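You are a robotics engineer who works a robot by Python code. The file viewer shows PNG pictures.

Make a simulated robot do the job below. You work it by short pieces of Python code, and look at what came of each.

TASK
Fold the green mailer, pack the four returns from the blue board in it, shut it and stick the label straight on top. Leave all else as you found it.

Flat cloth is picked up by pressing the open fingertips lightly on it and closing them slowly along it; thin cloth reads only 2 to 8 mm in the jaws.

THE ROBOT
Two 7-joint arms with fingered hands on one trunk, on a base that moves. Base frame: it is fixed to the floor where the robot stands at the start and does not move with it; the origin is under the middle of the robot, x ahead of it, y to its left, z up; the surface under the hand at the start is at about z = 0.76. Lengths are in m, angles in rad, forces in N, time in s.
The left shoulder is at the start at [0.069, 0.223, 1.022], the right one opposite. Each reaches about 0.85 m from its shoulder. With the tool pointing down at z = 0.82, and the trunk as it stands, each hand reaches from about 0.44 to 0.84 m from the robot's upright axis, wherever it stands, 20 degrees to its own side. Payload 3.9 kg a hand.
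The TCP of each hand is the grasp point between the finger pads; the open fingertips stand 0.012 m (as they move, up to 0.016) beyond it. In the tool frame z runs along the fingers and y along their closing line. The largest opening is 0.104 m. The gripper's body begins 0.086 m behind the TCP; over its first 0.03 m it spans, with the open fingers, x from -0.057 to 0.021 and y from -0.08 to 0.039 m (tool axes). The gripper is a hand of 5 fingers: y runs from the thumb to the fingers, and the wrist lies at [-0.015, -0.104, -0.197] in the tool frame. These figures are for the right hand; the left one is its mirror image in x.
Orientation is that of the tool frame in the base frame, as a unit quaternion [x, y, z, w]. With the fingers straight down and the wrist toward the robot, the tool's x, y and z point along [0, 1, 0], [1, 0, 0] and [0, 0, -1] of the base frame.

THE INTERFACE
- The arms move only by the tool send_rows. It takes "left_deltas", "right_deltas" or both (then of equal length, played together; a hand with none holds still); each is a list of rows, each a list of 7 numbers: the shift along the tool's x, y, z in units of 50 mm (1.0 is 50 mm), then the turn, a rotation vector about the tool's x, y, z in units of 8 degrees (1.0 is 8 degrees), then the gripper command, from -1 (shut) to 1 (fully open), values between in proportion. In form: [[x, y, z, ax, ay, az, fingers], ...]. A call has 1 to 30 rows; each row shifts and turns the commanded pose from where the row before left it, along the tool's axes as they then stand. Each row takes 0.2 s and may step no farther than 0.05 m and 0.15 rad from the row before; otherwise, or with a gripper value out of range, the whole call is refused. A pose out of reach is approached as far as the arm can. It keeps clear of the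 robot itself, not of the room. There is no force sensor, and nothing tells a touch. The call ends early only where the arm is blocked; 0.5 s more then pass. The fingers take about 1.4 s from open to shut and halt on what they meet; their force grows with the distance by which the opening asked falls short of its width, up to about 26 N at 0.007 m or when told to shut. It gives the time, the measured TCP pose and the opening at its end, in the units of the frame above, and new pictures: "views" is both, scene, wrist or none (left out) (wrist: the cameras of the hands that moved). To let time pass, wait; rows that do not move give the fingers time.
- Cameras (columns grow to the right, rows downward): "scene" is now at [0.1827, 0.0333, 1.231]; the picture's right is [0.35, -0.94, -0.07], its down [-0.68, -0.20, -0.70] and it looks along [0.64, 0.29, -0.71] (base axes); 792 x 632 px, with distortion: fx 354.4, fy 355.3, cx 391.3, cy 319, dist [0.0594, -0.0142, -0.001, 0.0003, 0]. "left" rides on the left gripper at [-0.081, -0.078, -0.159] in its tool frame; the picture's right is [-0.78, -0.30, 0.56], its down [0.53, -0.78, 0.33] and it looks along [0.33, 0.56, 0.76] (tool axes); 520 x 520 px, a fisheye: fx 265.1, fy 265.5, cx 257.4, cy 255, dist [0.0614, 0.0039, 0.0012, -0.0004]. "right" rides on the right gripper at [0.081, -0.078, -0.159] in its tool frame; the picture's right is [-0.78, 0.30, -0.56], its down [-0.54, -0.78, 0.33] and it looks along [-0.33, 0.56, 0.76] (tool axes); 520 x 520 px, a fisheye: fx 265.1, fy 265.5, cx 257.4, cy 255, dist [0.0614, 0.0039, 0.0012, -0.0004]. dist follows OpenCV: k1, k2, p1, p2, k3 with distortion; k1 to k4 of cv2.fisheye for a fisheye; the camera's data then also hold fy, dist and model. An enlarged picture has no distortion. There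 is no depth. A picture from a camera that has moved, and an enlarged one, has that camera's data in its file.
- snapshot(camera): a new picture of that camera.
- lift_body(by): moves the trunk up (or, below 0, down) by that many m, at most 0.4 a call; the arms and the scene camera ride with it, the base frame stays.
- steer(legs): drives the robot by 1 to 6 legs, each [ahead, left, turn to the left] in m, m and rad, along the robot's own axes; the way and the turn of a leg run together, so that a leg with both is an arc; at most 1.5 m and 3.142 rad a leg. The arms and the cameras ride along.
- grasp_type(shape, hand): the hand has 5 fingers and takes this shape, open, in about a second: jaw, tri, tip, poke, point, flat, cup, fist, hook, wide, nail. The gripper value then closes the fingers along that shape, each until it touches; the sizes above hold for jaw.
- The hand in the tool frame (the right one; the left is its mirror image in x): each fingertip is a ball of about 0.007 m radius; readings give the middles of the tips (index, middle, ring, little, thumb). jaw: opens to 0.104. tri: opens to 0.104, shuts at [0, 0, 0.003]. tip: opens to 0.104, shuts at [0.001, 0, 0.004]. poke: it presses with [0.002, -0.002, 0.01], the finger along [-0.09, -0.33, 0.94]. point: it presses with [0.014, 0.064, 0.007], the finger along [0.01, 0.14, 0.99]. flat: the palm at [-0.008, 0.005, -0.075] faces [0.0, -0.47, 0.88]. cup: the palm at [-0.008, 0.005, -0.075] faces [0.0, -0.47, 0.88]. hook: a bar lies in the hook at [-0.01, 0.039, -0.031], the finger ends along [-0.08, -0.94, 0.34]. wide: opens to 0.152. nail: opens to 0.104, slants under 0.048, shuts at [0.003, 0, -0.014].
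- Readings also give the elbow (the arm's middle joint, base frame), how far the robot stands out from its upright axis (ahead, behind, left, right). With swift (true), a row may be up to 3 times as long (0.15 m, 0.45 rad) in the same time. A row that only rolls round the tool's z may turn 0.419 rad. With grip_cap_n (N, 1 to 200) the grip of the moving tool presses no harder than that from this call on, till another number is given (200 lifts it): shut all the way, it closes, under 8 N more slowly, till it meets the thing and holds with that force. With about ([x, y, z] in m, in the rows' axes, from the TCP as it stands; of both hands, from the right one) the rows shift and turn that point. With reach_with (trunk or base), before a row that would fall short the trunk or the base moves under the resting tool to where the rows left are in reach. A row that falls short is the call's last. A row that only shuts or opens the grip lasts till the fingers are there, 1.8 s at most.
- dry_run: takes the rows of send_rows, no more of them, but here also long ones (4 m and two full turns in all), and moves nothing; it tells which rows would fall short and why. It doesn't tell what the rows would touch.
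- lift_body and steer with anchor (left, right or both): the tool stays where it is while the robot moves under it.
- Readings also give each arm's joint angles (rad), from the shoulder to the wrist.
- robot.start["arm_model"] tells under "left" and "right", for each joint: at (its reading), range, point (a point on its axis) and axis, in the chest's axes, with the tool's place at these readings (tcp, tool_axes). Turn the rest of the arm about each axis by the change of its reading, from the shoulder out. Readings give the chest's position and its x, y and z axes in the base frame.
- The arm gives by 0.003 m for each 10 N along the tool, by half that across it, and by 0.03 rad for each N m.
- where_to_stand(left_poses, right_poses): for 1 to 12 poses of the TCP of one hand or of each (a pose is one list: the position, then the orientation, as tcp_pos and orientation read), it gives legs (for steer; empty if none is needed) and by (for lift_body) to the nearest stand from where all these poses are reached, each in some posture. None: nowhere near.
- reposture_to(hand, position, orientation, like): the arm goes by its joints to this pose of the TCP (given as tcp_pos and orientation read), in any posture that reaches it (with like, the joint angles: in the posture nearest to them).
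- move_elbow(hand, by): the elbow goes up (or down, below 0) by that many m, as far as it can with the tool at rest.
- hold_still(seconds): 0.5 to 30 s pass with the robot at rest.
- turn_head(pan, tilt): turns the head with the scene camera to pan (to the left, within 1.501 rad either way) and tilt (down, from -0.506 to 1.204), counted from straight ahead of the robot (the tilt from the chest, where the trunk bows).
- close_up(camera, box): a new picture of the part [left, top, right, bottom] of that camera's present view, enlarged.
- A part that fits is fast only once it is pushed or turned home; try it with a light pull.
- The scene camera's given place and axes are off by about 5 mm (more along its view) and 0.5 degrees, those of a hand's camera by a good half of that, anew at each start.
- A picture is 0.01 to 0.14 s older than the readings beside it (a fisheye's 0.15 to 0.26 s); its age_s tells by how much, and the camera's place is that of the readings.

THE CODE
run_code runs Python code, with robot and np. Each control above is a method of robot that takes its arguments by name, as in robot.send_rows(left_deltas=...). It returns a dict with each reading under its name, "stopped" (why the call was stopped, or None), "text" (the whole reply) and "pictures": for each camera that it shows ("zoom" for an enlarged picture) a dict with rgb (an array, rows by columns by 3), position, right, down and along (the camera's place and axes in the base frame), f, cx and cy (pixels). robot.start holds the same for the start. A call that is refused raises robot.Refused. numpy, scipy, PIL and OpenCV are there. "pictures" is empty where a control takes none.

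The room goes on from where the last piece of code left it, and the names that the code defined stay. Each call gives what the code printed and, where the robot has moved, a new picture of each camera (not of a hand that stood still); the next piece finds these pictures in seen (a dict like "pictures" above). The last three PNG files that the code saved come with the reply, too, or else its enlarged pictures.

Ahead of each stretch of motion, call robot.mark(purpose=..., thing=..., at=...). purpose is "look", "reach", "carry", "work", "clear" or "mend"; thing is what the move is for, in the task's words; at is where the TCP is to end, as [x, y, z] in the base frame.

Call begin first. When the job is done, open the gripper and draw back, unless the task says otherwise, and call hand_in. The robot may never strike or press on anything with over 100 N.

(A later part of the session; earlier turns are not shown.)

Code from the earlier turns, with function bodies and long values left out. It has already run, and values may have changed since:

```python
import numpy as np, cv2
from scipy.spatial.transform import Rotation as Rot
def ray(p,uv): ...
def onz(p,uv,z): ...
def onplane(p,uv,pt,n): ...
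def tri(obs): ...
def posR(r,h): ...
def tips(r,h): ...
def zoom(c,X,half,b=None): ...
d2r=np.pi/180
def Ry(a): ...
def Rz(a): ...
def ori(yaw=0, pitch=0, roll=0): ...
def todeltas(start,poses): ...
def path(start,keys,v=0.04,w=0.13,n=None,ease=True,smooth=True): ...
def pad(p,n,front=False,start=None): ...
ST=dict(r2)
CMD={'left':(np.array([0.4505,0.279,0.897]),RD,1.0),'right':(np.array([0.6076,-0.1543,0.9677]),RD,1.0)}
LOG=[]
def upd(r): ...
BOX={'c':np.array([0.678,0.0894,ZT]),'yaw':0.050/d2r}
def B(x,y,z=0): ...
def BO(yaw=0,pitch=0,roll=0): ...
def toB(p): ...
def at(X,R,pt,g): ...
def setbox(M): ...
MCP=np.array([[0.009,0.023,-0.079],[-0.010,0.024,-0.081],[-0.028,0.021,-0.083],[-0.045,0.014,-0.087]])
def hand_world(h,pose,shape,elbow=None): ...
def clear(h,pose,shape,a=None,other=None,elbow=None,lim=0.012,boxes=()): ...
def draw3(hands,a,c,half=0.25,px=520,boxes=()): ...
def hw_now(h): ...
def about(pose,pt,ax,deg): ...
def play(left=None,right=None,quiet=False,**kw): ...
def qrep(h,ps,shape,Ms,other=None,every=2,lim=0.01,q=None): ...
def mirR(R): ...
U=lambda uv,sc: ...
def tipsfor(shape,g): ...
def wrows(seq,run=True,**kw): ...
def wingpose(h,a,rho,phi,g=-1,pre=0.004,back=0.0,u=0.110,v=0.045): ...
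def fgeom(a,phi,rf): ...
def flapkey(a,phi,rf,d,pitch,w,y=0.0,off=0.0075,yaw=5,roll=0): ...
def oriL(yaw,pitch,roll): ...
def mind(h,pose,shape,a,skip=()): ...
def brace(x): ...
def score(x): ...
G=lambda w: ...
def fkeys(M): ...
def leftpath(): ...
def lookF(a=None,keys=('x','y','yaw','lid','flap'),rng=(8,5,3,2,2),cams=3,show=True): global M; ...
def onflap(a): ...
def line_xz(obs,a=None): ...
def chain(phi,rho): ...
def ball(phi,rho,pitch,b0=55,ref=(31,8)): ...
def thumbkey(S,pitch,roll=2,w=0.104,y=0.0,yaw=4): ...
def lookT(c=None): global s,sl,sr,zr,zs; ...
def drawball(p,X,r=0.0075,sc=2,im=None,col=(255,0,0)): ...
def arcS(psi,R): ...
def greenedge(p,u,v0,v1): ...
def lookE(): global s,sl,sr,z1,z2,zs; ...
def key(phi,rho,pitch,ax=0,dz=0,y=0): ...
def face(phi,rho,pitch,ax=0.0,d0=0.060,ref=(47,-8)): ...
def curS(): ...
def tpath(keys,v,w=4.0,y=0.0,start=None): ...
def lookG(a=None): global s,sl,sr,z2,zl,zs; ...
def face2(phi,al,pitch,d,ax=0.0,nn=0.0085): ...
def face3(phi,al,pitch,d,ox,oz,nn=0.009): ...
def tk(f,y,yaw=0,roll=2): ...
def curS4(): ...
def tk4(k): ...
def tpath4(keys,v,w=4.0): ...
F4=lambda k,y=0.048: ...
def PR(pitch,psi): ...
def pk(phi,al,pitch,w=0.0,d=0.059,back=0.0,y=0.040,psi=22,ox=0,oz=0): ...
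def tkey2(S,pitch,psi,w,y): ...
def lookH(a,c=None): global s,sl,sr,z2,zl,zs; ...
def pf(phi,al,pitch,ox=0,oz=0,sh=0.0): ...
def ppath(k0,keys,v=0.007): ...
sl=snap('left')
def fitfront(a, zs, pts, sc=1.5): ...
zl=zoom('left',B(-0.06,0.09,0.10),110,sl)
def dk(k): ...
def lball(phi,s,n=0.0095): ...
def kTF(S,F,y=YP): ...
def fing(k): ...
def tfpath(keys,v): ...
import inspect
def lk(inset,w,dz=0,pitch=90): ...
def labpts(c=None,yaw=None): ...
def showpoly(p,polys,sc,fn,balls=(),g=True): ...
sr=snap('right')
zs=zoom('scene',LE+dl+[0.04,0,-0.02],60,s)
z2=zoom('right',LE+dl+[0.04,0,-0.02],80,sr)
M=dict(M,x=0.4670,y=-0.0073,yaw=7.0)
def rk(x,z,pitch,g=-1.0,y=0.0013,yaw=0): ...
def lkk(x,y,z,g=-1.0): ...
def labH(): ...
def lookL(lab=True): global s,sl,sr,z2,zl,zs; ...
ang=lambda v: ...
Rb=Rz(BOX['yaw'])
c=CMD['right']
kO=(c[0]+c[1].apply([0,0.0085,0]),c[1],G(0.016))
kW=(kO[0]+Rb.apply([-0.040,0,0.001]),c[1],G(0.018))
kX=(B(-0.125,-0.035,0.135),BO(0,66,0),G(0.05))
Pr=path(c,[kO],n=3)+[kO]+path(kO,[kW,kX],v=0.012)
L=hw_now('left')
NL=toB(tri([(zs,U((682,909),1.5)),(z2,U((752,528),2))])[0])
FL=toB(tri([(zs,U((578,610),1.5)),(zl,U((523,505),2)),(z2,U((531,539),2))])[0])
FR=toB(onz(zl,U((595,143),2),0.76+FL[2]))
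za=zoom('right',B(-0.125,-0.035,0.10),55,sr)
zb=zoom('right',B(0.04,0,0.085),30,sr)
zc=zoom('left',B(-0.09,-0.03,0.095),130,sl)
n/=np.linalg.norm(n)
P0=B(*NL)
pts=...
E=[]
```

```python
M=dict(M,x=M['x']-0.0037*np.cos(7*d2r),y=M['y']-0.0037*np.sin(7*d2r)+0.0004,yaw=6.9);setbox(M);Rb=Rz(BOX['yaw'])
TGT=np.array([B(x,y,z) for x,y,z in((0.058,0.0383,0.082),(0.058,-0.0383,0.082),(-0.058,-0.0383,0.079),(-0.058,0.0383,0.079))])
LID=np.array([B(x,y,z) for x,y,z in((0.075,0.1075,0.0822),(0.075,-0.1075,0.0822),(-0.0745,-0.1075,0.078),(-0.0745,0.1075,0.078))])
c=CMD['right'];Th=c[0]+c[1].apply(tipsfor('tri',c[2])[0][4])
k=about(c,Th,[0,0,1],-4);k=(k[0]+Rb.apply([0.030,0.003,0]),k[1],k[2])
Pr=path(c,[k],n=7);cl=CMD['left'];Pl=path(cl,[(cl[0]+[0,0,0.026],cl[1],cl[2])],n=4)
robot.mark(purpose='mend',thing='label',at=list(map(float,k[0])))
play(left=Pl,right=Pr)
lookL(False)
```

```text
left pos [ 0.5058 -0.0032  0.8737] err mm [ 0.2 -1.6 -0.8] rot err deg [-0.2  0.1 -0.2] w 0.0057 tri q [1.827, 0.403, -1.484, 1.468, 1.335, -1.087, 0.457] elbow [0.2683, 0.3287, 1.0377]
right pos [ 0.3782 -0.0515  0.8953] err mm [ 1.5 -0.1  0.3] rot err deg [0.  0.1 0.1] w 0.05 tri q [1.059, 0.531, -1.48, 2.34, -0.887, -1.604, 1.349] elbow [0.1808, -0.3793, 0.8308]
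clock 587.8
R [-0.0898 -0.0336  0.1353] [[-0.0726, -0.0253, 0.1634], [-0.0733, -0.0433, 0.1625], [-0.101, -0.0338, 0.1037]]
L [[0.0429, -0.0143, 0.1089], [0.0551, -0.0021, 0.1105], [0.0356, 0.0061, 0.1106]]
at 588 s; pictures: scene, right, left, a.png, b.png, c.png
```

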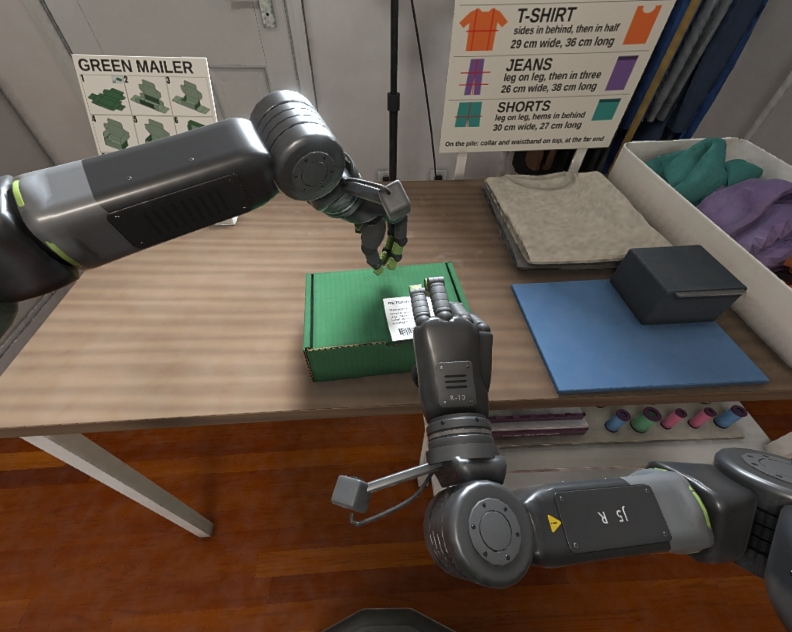

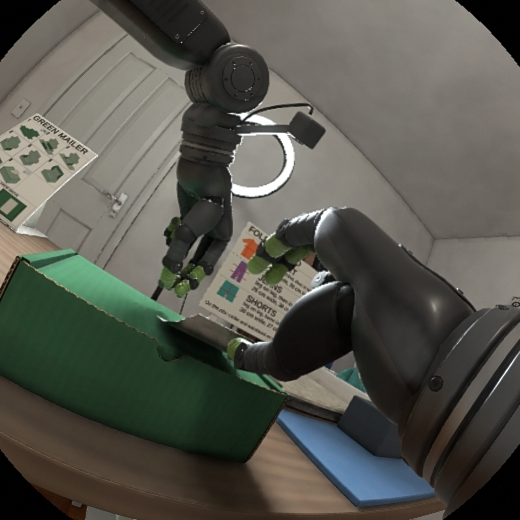

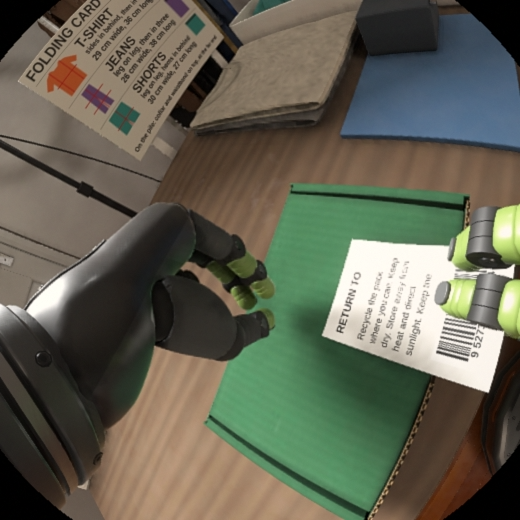

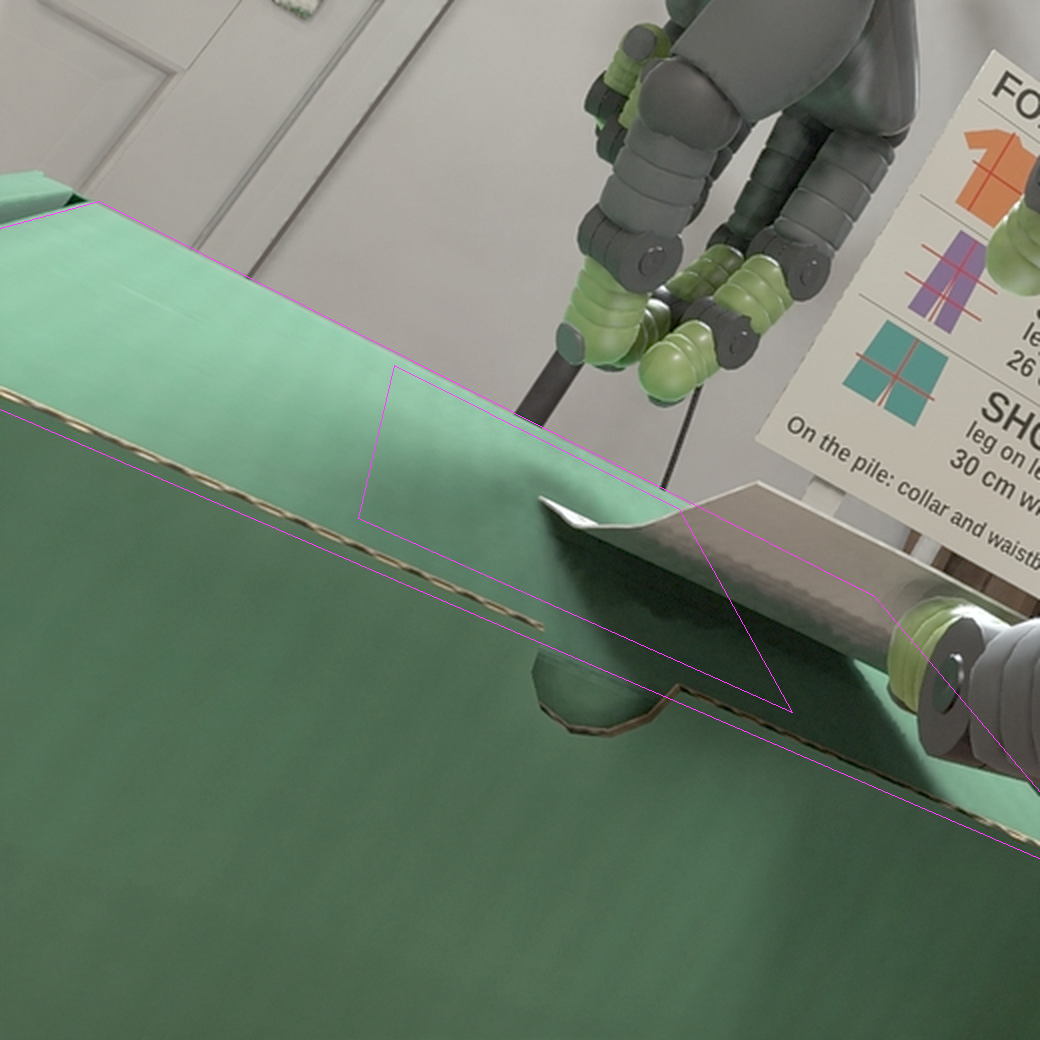

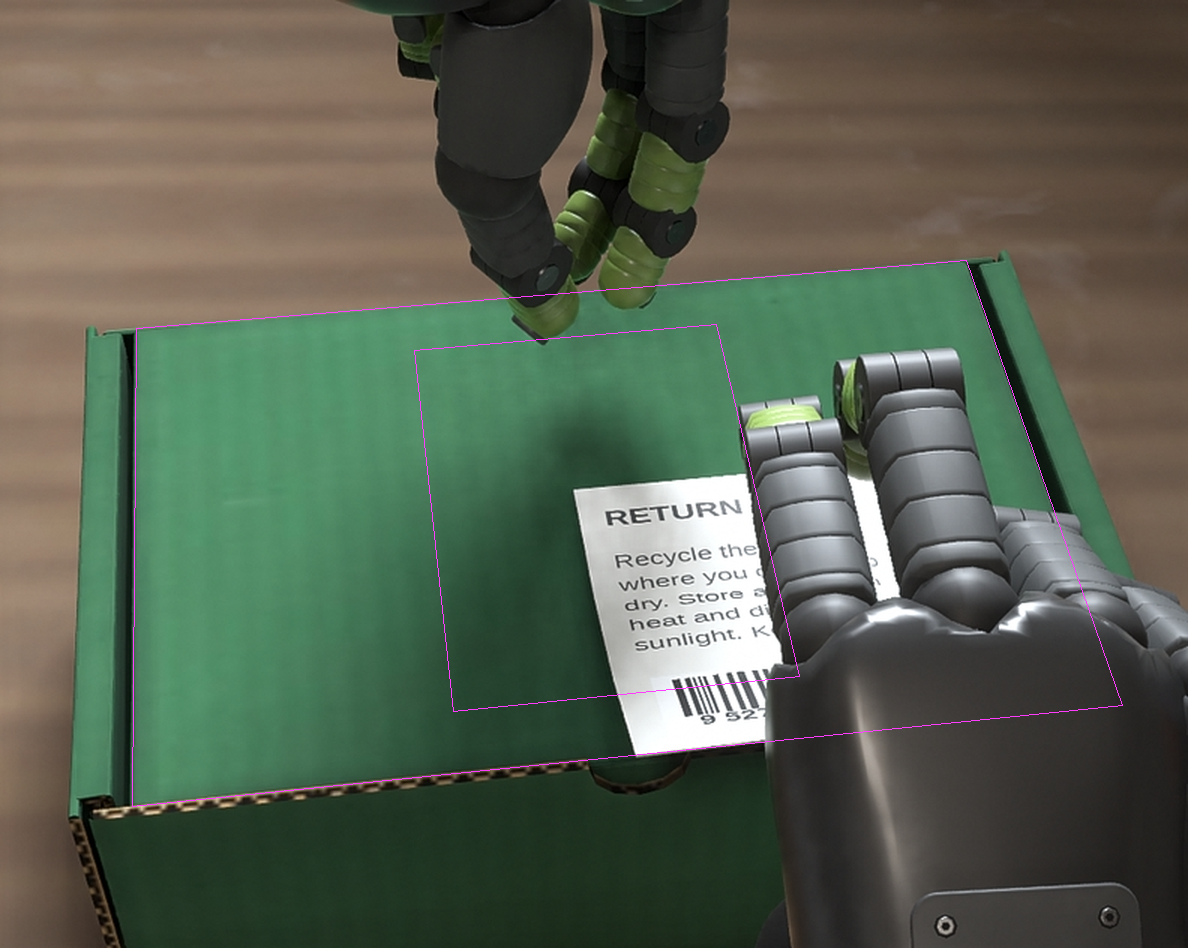

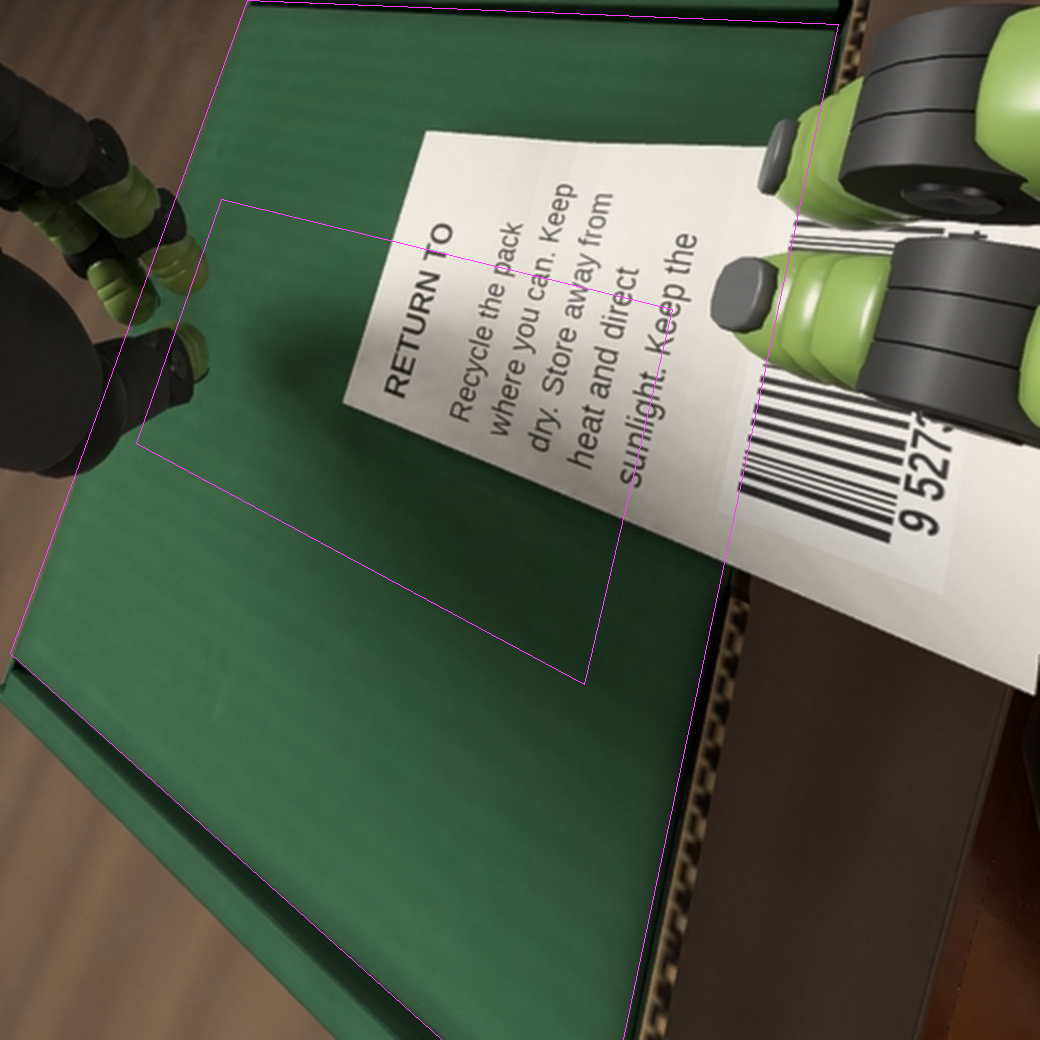

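```python
NL=toB(tri([(zs,U((636,756),1.5)),(z2,U((757,482),2)),(zl,U((1035,694),2))])[0]);FL=toB(tri([(zs,U((574,490),1.5)),(zl,U((343,402),2)),(z2,U((539,497),2))])[0]);FR=toB(onz(zl,U((426,131),2),0.76+FL[2]))
print(NL.round(4),FL.round(4),FR.round(4),'yaw',ang(FL-NL),ang(FL-FR)-90,'rel thumb',(NL-toB(tips(ST,'right')[4])).round(4))
n=np.cross(Rb.apply(FL-NL),[0,0,1]);n/=np.linalg.norm(n);P0=B(*NL)
for uv in [(757,482),(655,521),(637,526),(578,526),(539,497)]:
    o=np.array(z2['position']);v=ray(z2,U(uv,2))[0];print(toB(o+v*((P0-o)@n)/(v@n)).round(4))
print([ (r['clock'],r['left_fingertips']) for r in LOG if r['left_shape']=='flat'][::4])
```

```text
[-0.1038  0.005   0.1148] [0.0038 0.0049 0.0808] [ 0.0033 -0.0701  0.0808] yaw -0.08355627272826283 -0.32398426441068295 rel thumb [-0.0027  0.0388  0.0111]
[-0.1035  0.005   0.1146]
[-0.074   0.005   0.0997]
[-0.0673  0.005   0.0967]
[-0.036   0.0049  0.0867]
[0.0046 0.0049 0.0803]
[(61.8, [[-0.0109, 0.0937, -0.0212], [0.0113, 0.1063, -0.0196], [0.0327, 0.0963, -0.0242], [0.0552, 0.073, -0.0334], [-0.0406, 0.057, -0.047]]), (73.2, [[-0.0119, 0.0945, -0.0231], [0.0113, 0.1063, -0.0196], [0.0327, 0.0963, -0.0242], [0.0551, 0.0752, -0.036], [-0.0406, 0.0561, -0.0471]]), (94.5, [[-0.0122, 0.0968, -0.0245], [0.0122, 0.1086, -0.0217], [0.0327, 0.0997, -0.0266], [0.0549, 0.0745, -0.0368], [-0.0408, 0.0575, -0.0466]]), (120.0, [[-0.0125, 0.0959, -0.0238], [0.0105, 0.1062, -0.0189], [0.0327, 0.0997, -0.0266], [0.0549, 0.0745, -0.0368], [-0.0408, 0.0575, -0.0466]])]
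at 588 s; pictures: none, as the robot has not moved
```

```python
FT=np.array([[-0.011,0.094,-0.0212],[0.0113,0.1063,-0.0196],[0.0327,0.0963,-0.0242],[0.0552,0.073,-0.0334],[-0.0406,0.057,-0.047]])
def fk_(x,y,z,yaw=-82,pitch=0,roll=0): 
    R=Rz(BOX['yaw']+yaw)*Ry(-pitch)*Rot.from_rotvec([roll*d2r,0,0])*ori(0,0,0);return at(B(x,y,z),R,FT[1],1.0)
def flat_world(k):
    X,r,n=hand_world('left',k,'tri');keep=np.isin(n,['palm','cuff','wrist','cam','bracket']);P=[];rr=[];nn=[]
    base=list(MCP*[-1,1,1])+[np.array([-0.002,-0.04,-0.108])]
    for i in range(5):
        for t in np.linspace(0,1,12): P.append(base[i]+(FT[i]-base[i])*t);rr.append((0.0105 if i<4 else 0.021)*(1-t)+0.0075*t);nn.append('imrlt'[i]+'F')
    return np.vstack([X[keep],k[0]+k[1].apply(P)]),np.r_[r[keep],rr],np.r_[n[keep],nn]
for pitch,roll in ((0,0),(-6,0),(-6,3),(-6,-3),(-10,3)):
    k=fk_(0.031,-0.006,0.0885,pitch=pitch,roll=roll);print(pitch,roll,toB(k[0]+k[1].apply(FT)).round(4).tolist())
c=CMD['right'];Tt=tipsfor('tri',c[2])[0][4];print(toB(c[0]+c[1].apply(Tt)).round(4),toB(tips(ST,'right')[4]).round(4))
kT=at(B(-0.0505,0.0000,0.0925),c[1],Tt,c[2])
kP=fk_(0.031,-0.006,0.0885,pitch=-6,roll=3);kPH=fk_(0.033,-0.004,0.108,pitch=-6,roll=3)
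print(clear('right',kT,'tri',M,other=flat_world(kP)),'|',clear('right',kT,'tri',M,other=flat_world(kPH)))
cl=(CMD['left'][0],CMD['left'][1],1.0)
Pl=path(cl,[kPH],v=0.02,w=0.09);Pr=path(c,[(kT[0]+Rb.apply([-0.012,-0.004,0.006]),kT[1],kT[2]),kT],n=len(Pl))
for a,b in zip(Pl,Pr): print(toB(a[0]+a[1].apply(FT))[:3].round(3).tolist(),clear('right',b,'tri',M,other=flat_world(a)))
print(robot.dry_run(left_deltas=todeltas(CMD['left'],Pl+[fk_(0.031,-0.006,0.08,pitch=-6,roll=3),fk_(0,0,0.08,pitch=-6,roll=3),fk_(-0.035,0,0.08,pitch=-6,roll=3)]),right_deltas=todeltas(c,Pr+[kT]*3))['text'][:300])
q=qrep('left',Pl,'tri',M,every=3)
draw3([hand_world('right',kT,'tri'),flat_world(kP)],M,B(0,0.04,0.15),0.25).save('/workdir/a.png')
```

```text
0 0 [[0.0072, 0.0031, 0.0901], [0.031, -0.006, 0.0885], [0.0508, 0.0069, 0.0931], [0.0698, 0.0331, 0.1023], [-0.0273, 0.0356, 0.1159]]
-6 0 [[0.0072, 0.0028, 0.0914], [0.031, -0.006, 0.0885], [0.0509, 0.0064, 0.0941], [0.0701, 0.0315, 0.1057], [-0.0268, 0.0325, 0.1209]]
-6 3 [[0.0072, 0.003, 0.0902], [0.031, -0.006, 0.0885], [0.0506, 0.0062, 0.0952], [0.0693, 0.0311, 0.108], [-0.0282, 0.0326, 0.1182]]
-6 -3 [[0.0074, 0.0027, 0.0925], [0.031, -0.006, 0.0885], [0.0511, 0.0065, 0.093], [0.0707, 0.0318, 0.1034], [-0.0253, 0.0324, 0.1236]]
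-10 3 [[0.0072, 0.0028, 0.0911], [0.031, -0.006, 0.0885], [0.0507, 0.0057, 0.0959], [0.0695, 0.0297, 0.1101], [-0.0279, 0.0304, 0.1213]]
[-0.102  -0.0326  0.1036] [-0.101  -0.0338  0.1037]
front:t2 10,t3 11 | lid:t3 3,t2 7 | flap:t2 8,t3 9 | OTHER:i3-tF 28 | front:t2 10,t3 11 | lid:t3 3,t2 7 | flap:t2 8,t3 9 | OTHER:i3-tF 17
[[0.096, -0.07, 0.134], [0.121, -0.064, 0.133], [0.13, -0.042, 0.137]] 
[[0.085, -0.062, 0.131], [0.111, -0.058, 0.13], [0.121, -0.037, 0.135]] 
[[0.074, -0.053, 0.128], [0.1, -0.051, 0.126], [0.112, -0.031, 0.132]] 
[[0.063, -0.044, 0.125], [0.088, -0.044, 0.123], [0.102, -0.025, 0.129]] 
[[0.051, -0.034, 0.121], [0.077, -0.036, 0.12], [0.092, -0.019, 0.126]] lid:t3 12 | OTHER:i3-tF 38
[[0.039, -0.024, 0.118], [0.065, -0.028, 0.117], [0.081, -0.012, 0.123]] lid:t3 10 | OTHER:i3-tF 25
[[0.027, -0.013, 0.115], [0.052, -0.019, 0.113], [0.07, -0.004, 0.12]] lid:t3 9 | OTHER:i3-tF 14
[[0.015, -0.001, 0.111], [0.039, -0.009, 0.11], [0.059, 0.004, 0.116]] lid:t3 5,t2 9 | flap:t3 10,t2 10 | OTHER:i3-tF 12
[[0.009, 0.005, 0.11], [0.033, -0.004, 0.108], [0.053, 0.008, 0.115]] front:t2 10,t3 11 | lid:t3 3,t2 7 | flap:t2 8,t3 9 | OTHER:i3-tF 17
every row is in reach
left fingertips at the last pose, as now bent (base frame): [[0.385, 0.079, 0.825], [0.401, 0.083, 0.826], [0.412, 0.096, 0.887], [0.422, 0.099, 0.894], [0.389, 0.099, 0.829]]
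right fingertips at the last pose, as now bent (base frame): [[0.442, -0.004, 0.911], [0.443, -0.022, 
0 [0.503 0.004 0.874] [ 1.82  0.42 -1.48  1.47  1.36 -1.08  0.39] e0 
3 [0.485 0.04  0.868] [ 1.79  0.52 -1.44  1.5   1.52 -1.1   0.03] e0 
6 [0.468 0.076 0.862] [ 1.76  0.59 -1.4   1.51  1.66 -1.18 -0.31] e0 lid:i3 5,m3 5
8 [0.459 0.094 0.859] [ 1.74  0.63 -1.38  1.51  1.72 -1.23 -0.47] e0 lid:i3 0,m3 1
at 588 s; pictures: scene, a.png
```

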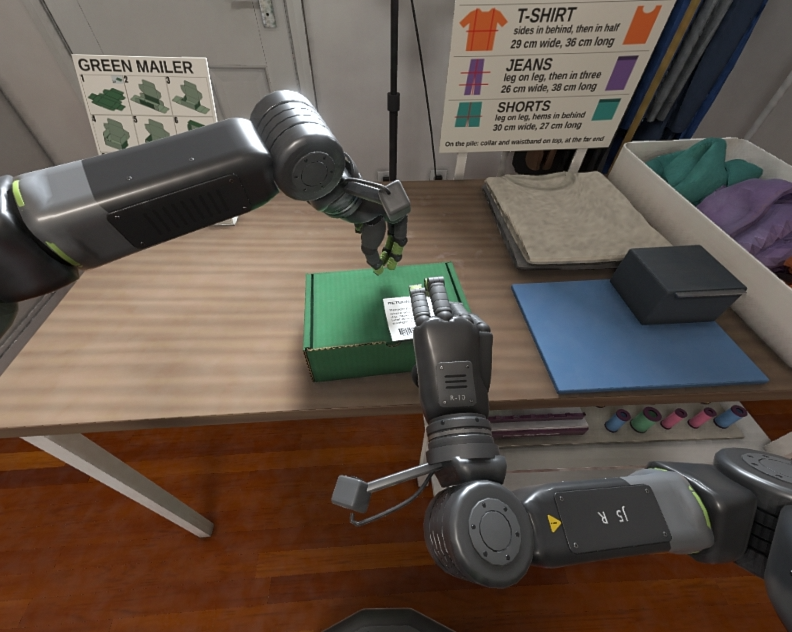

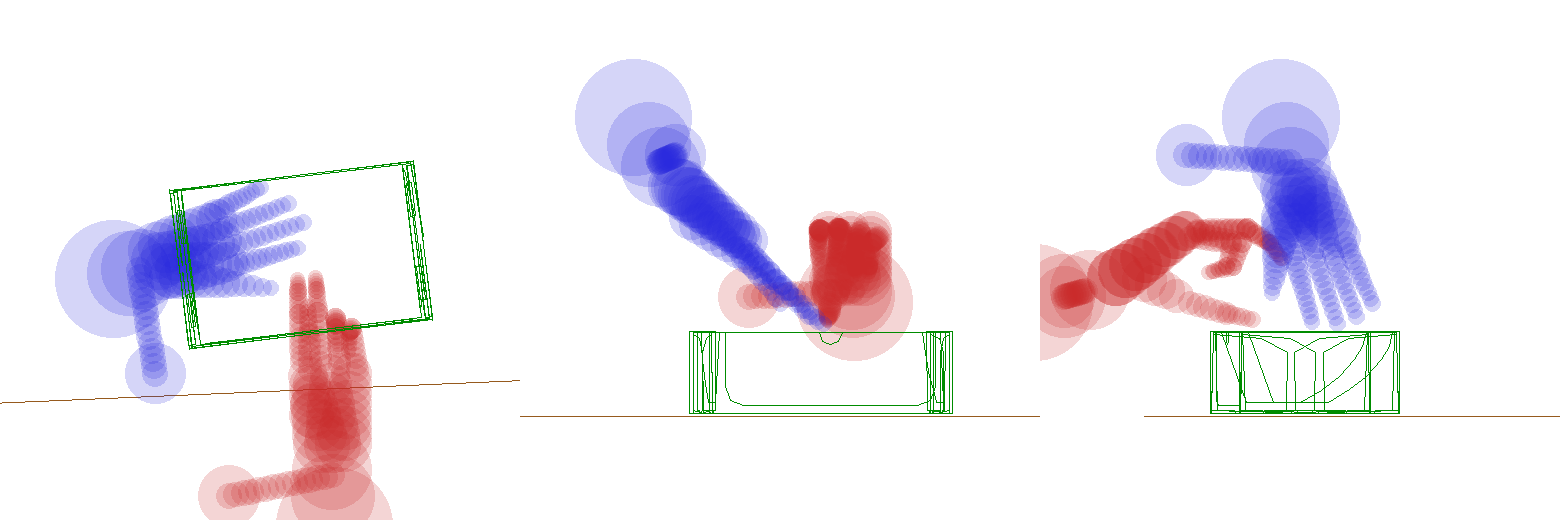

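```python
kPH=fk_(0.034,-0.003,0.105,pitch=0,roll=-2)
Pl=path(cl,[kPH],v=0.02,w=0.09)
Pr=path(c,[(kT[0]+Rb.apply([-0.018,-0.004,0.009]),kT[1],kT[2]),kT],n=len(Pl)+4)
for a,b in zip(pad(Pl,len(Pr)),Pr): print(clear('right',b,'tri',M,other=flat_world(a)))
robot.mark(purpose='mend',thing='label',at=list(map(float,kT[0])))
upd(robot.grasp_type(shape='flat',hand='left'));CMD['left']=cl
play(left=Pl,right=Pr)
lookL(False);print(toB(tips(ST,'left')).round(4).tolist())
```

```text
OTHER:i3-tF 34
OTHER:i3-tF 32
lid:t3 12 | OTHER:i3-tF 33
lid:t3 10 | OTHER:i3-tF 29
lid:t3 8 | flap:t3 12 | OTHER:i3-tF 26
front:t2 12 | lid:t3 5,t2 9 | flap:t3 10,t2 10 | OTHER:i3-tF 23
front:t2 10,t3 11 | lid:t3 3,t2 7 | flap:t2 8,t3 9 | OTHER:i3-tF 22
left pos [0.4593 0.0936 0.8444] err mm [ 0.8  0.2 -1.4] rot err deg [-0.2  0.1  0.1] w 0.0 flat q [1.676, 0.654, -1.342, 1.477, 1.822, -1.176, -0.538] elbow [0.229, 0.4018, 0.9987]
right pos [ 0.4253 -0.0137  0.8834] err mm [ 1.4 -0.8 -0.5] rot err deg [-0.1  0.3  0.2] w 0.05 tri q [1.108, 0.414, -1.459, 2.126, -0.836, -1.531, 1.412] elbow [0.1999, -0.3418, 0.831]
clock 592.5
R [-0.0385 -0.0017  0.1234] [[-0.0212, 0.0066, 0.1514], [-0.0219, -0.0114, 0.1505], [-0.0492, -0.0005, 0.092]]
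L [[0.0113, 0.006, 0.106], [0.0345, 0.0015, 0.0996], [-0.0218, 0.0398, 0.133]]
[[0.0113, 0.006, 0.106], [0.0345, 0.0015, 0.0996], [0.0553, 0.0095, 0.1076], [0.0724, 0.0361, 0.1162], [-0.0218, 0.0398, 0.133]]
at 593 s; pictures: scene, right, left, a.png, b.png, c.png
```

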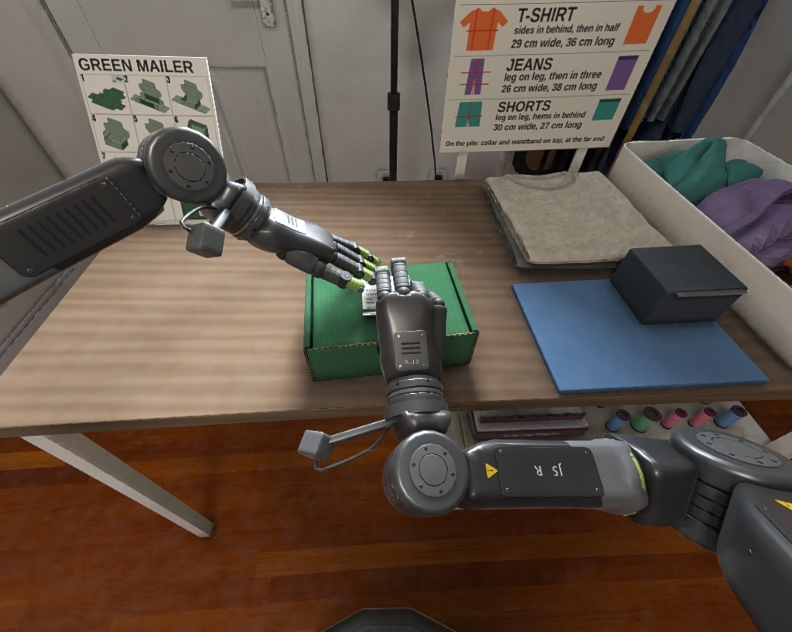

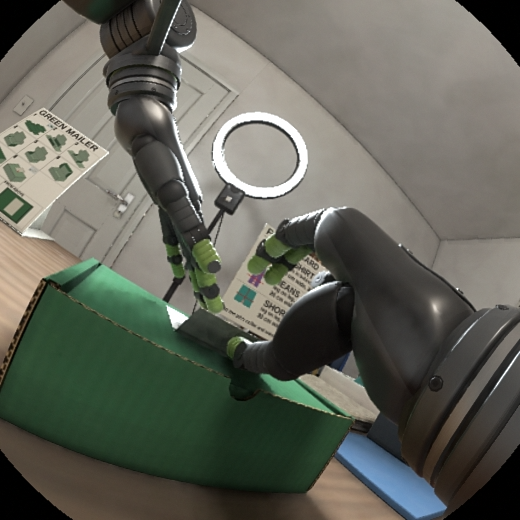

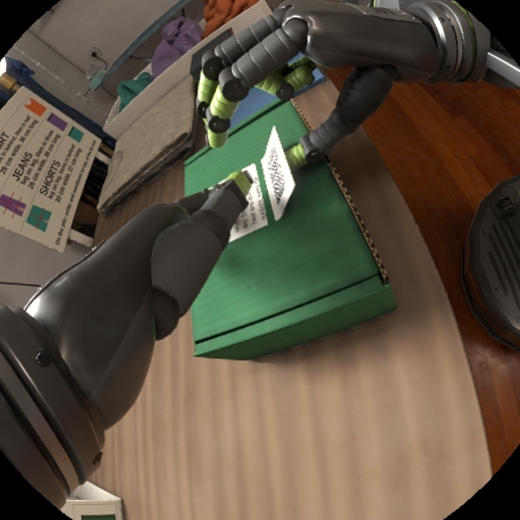

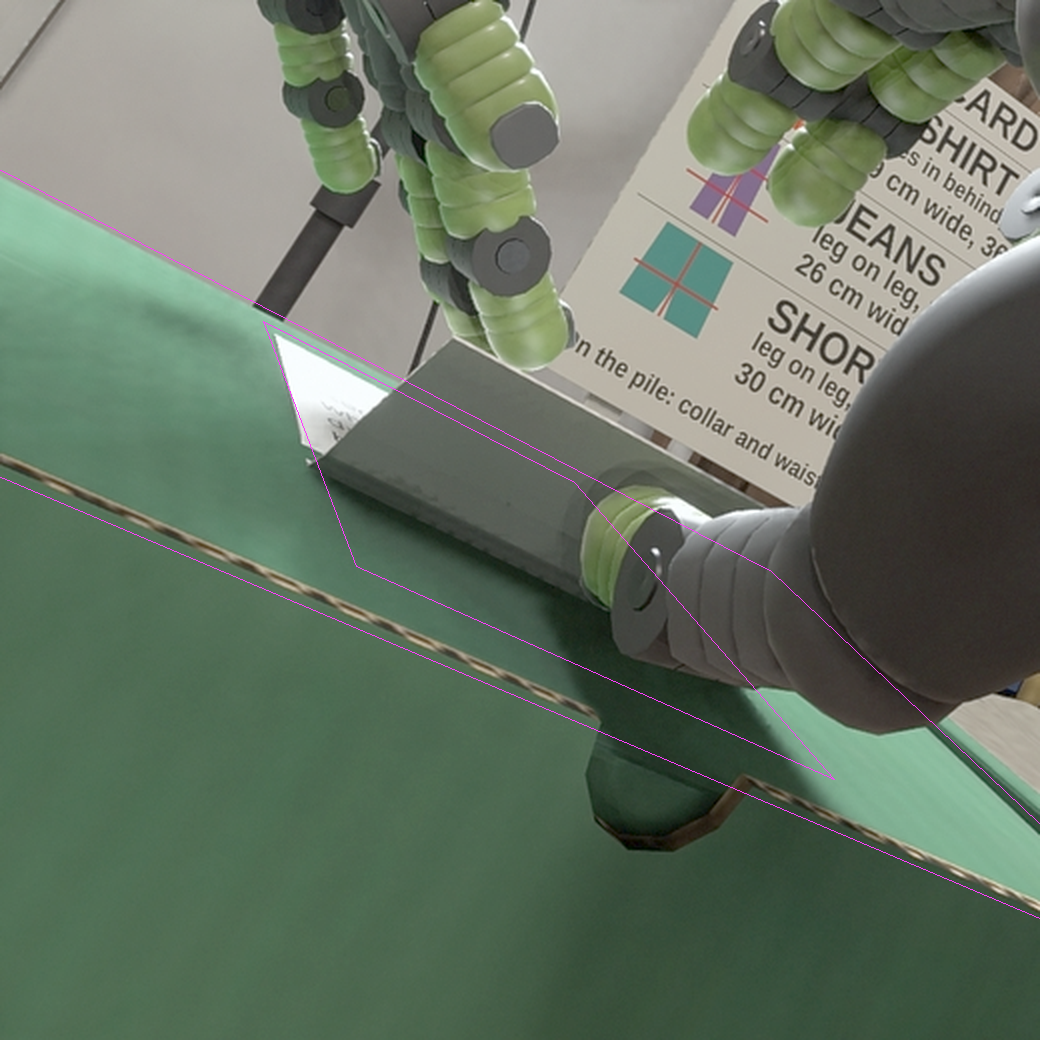

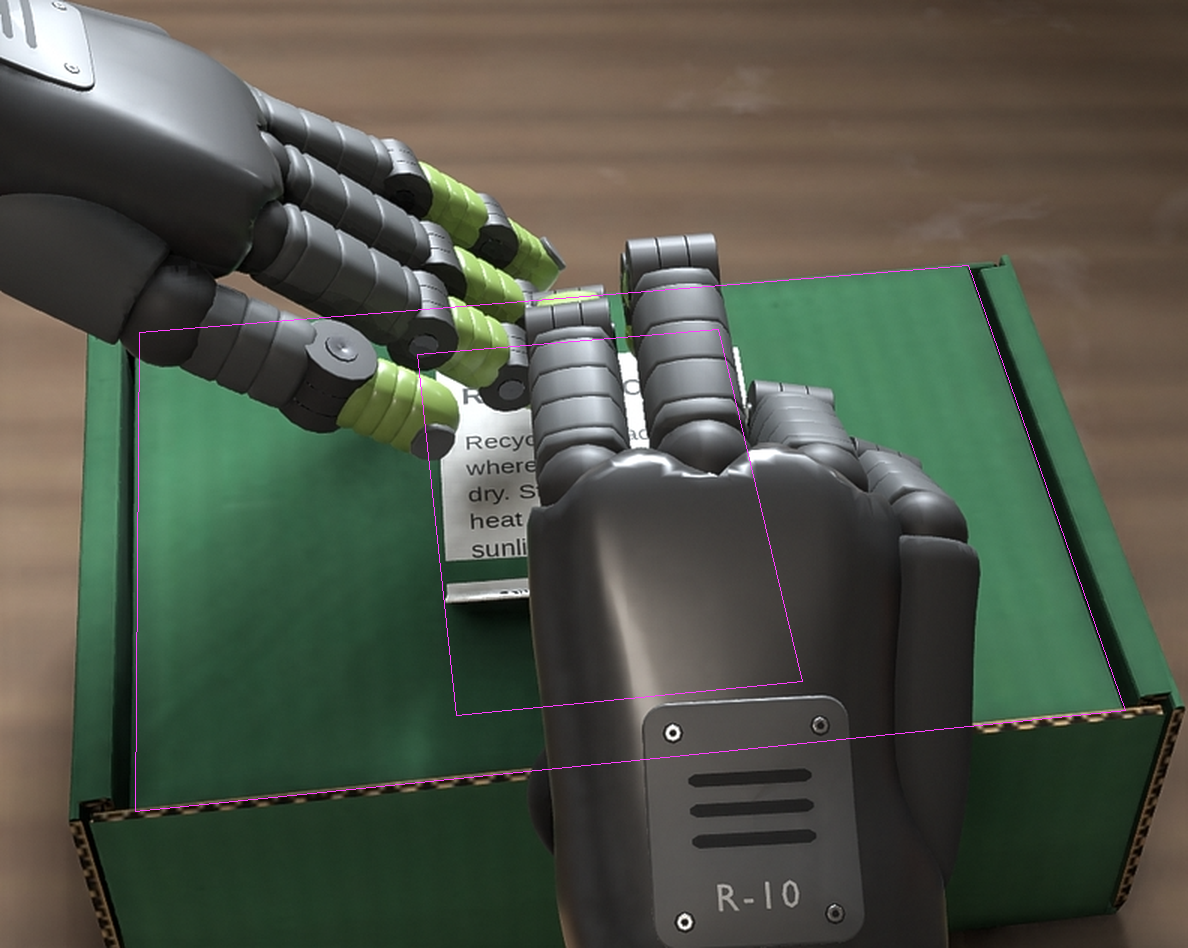

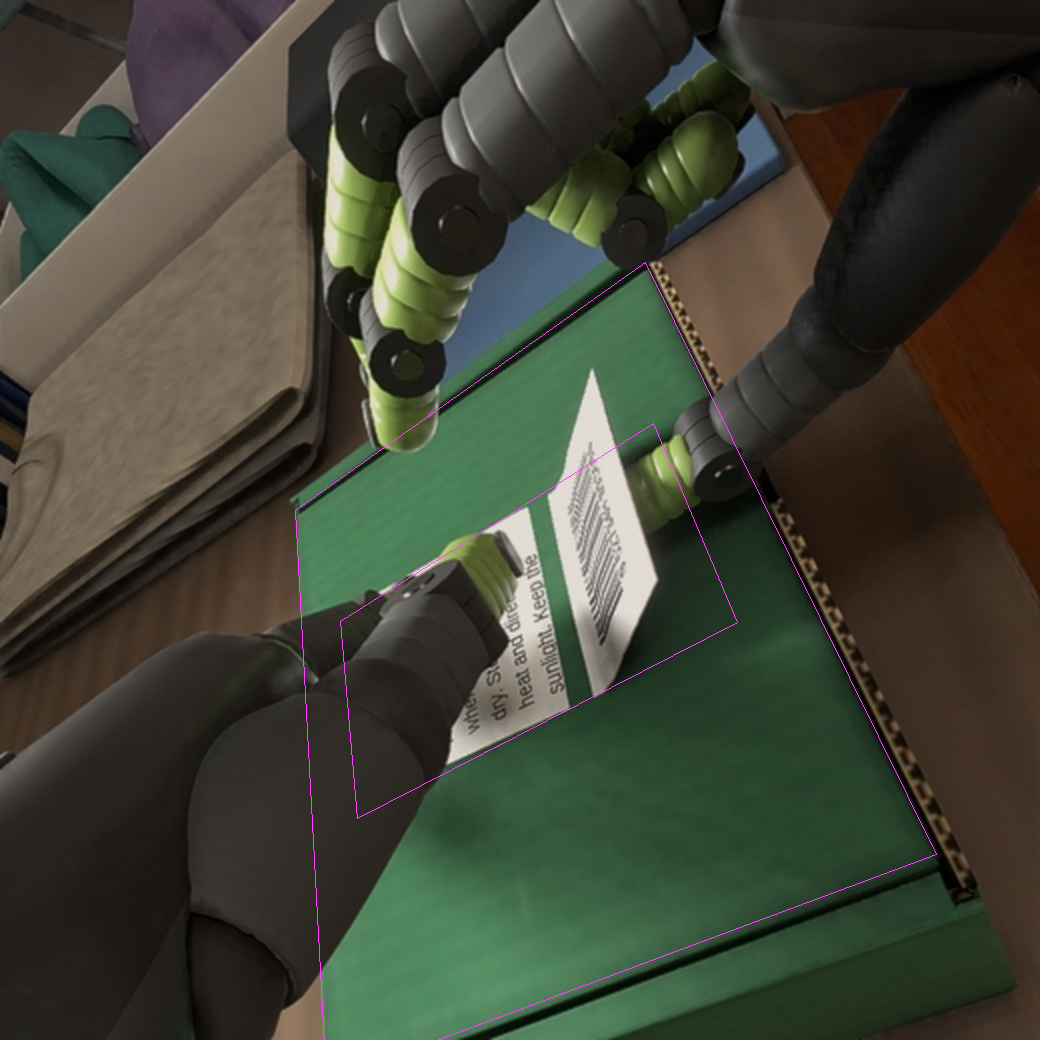

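```python
def lidpt(p,uv,sc):
    z=0.081
    for i in range(4): X=toB(onz(p,U(uv,sc),0.76+z));z=0.0825-(0.075-X[0])*0.028
    return X
A={nm:lidpt(*a) for nm,a in dict(FL_r=(z2,(275,334),2),FR_s=(zs,(738,348),1.5),L1_s=(zs,(436,373),1.5),bandL_s=(zs,(446,561),1.5),bandL_l=(zl,(569,708),2),bandR_l=(zl,(528,508),2),L2_l=(zl,(448,765),2),R2_l=(zl,(385,590),2),H1L_l=(zl,(596,696),2),H1R_l=(zl,(548,495),2)).items()}
for k,v in A.items(): print(k,v.round(4))
print('left edge s',ang(A['L1_s']-A['bandL_s']),'left edge l',ang(A['L2_l']-A['bandL_l']),'right edge l',ang(A['R2_l']-A['bandR_l']),'band',ang(A['bandL_l']-A['bandR_l'])-90)
NL=toB(tri([(zs,U((446,601),1.5)),(z2,U((457,338),2)),(zl,U((658,580),2))])[0]);print('NL',NL.round(4),'thumb',toB(tips(ST,'right')[4]).round(4),ST['right_fingertips'][4])
za=zoom('left',B(-0.02,0.0,0.085),55,sl);showpoly(za,[],2,'a',g=False)
zb=zoom('right',B(-0.02,0.03,0.085),35,sr);showpoly(zb,[],2,'b')
```

```text
FL_r [0.0516 0.0364 0.0819]
FR_s [ 0.0506 -0.0421  0.0818]
L1_s [0.0508 0.0342 0.0818]
bandL_s [-0.0123  0.0369  0.0801]
bandL_l [-0.0121  0.038   0.0801]
bandR_l [-0.0155 -0.0363  0.08  ]
L2_l [0.0257 0.0364 0.0811]
R2_l [ 0.0388 -0.0396  0.0815]
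H1L_l [-0.0199  0.0385  0.0798]
H1R_l [-0.0226 -0.0365  0.0798]
left edge s -2.4202046010311085 left edge l -2.4112214072743186 right edge l -3.3945064247540153 band -2.611631767750609
NL [-0.0489  0.0389  0.1058] thumb [-0.0492 -0.0005  0.092 ] [0.0006, -0.033, 0.0031]
at 593 s; pictures: a.png, b.png
```

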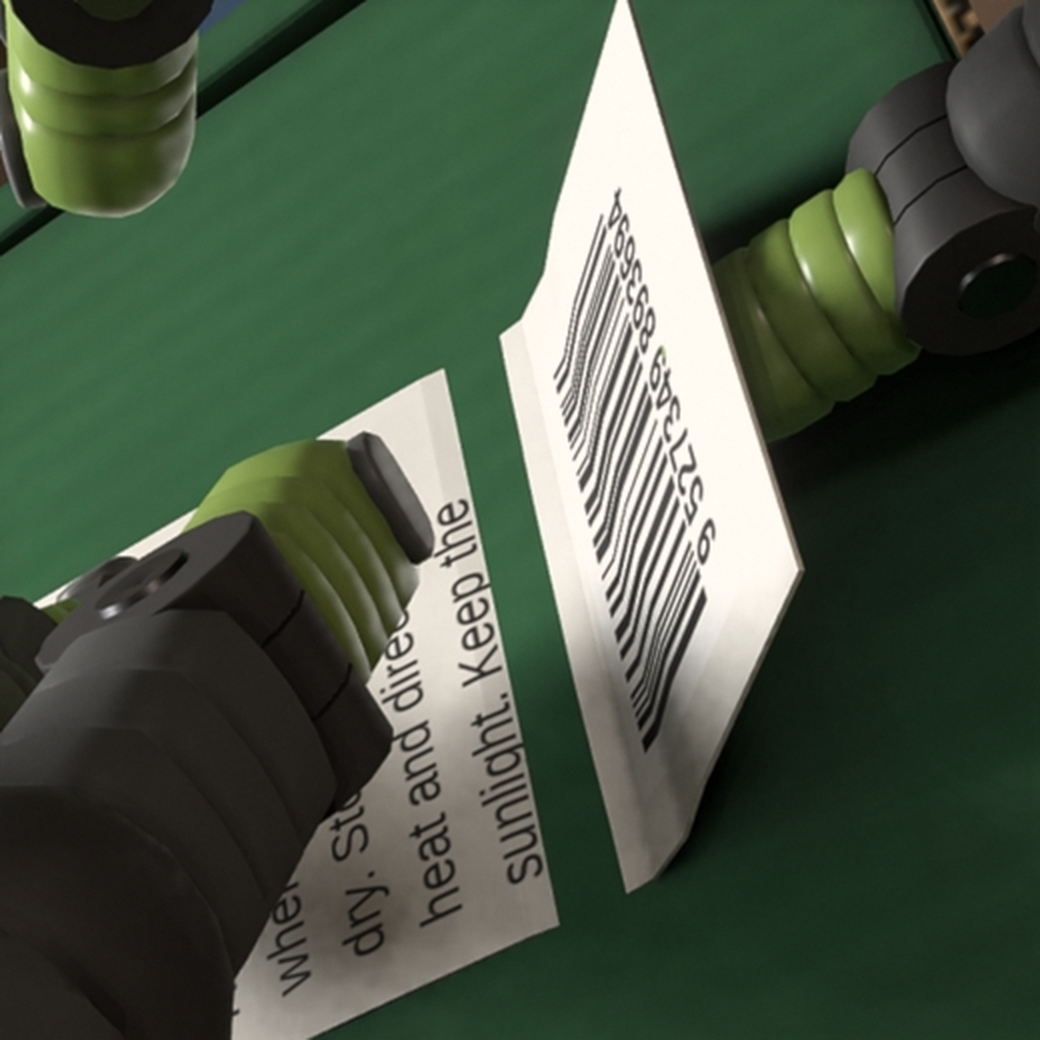

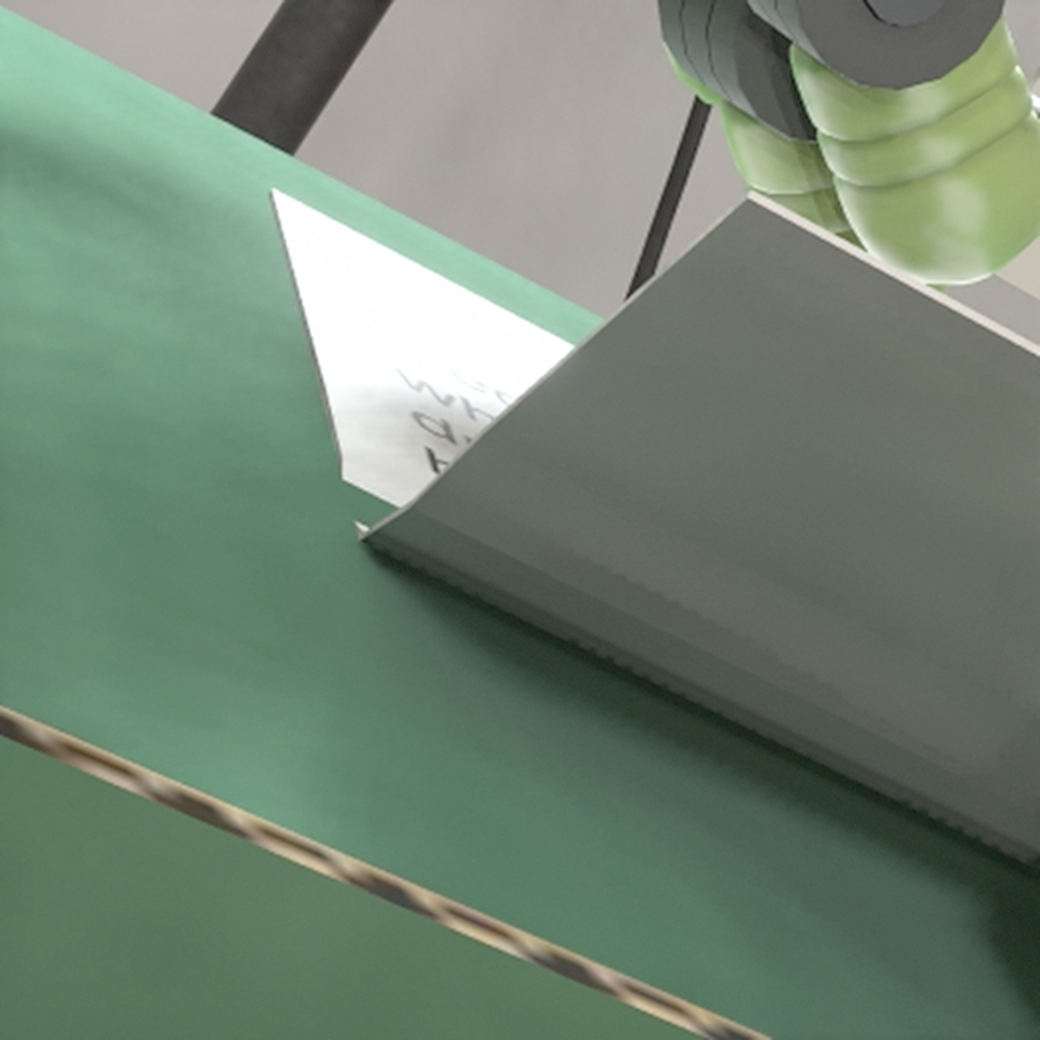

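```python
c=CMD['right']
k=about(c,B(0.051,-0.004,0.08),[0,0,1],2.5);k=(k[0]+[0,0,0.007],k[1],k[2])
robot.mark(purpose='mend',thing='label',at=list(map(float,k[0])))
play(right=path(c,[k],n=5))
lookL(False)
```

```text
right pos [ 0.4266 -0.0167  0.8895] err mm [ 2.3  0.1 -1.4] rot err deg [-0.2 -0.2  0.1] w 0.0499 tri q [1.121, 0.459, -1.45, 2.155, -0.817, -1.48, 1.426] elbow [0.1999, -0.3545, 0.839]
clock 593.7
R [-0.0376 -0.0049  0.1295] [[-0.0209, 0.0043, 0.1576], [-0.0208, -0.0138, 0.1568], [-0.0481, -0.0042, 0.0981]]
L [[0.0114, 0.0054, 0.1073], [0.0346, 0.0014, 0.0996], [-0.0217, 0.0397, 0.133]]
at 594 s; pictures: scene, right, a.png, b.png, c.png
```

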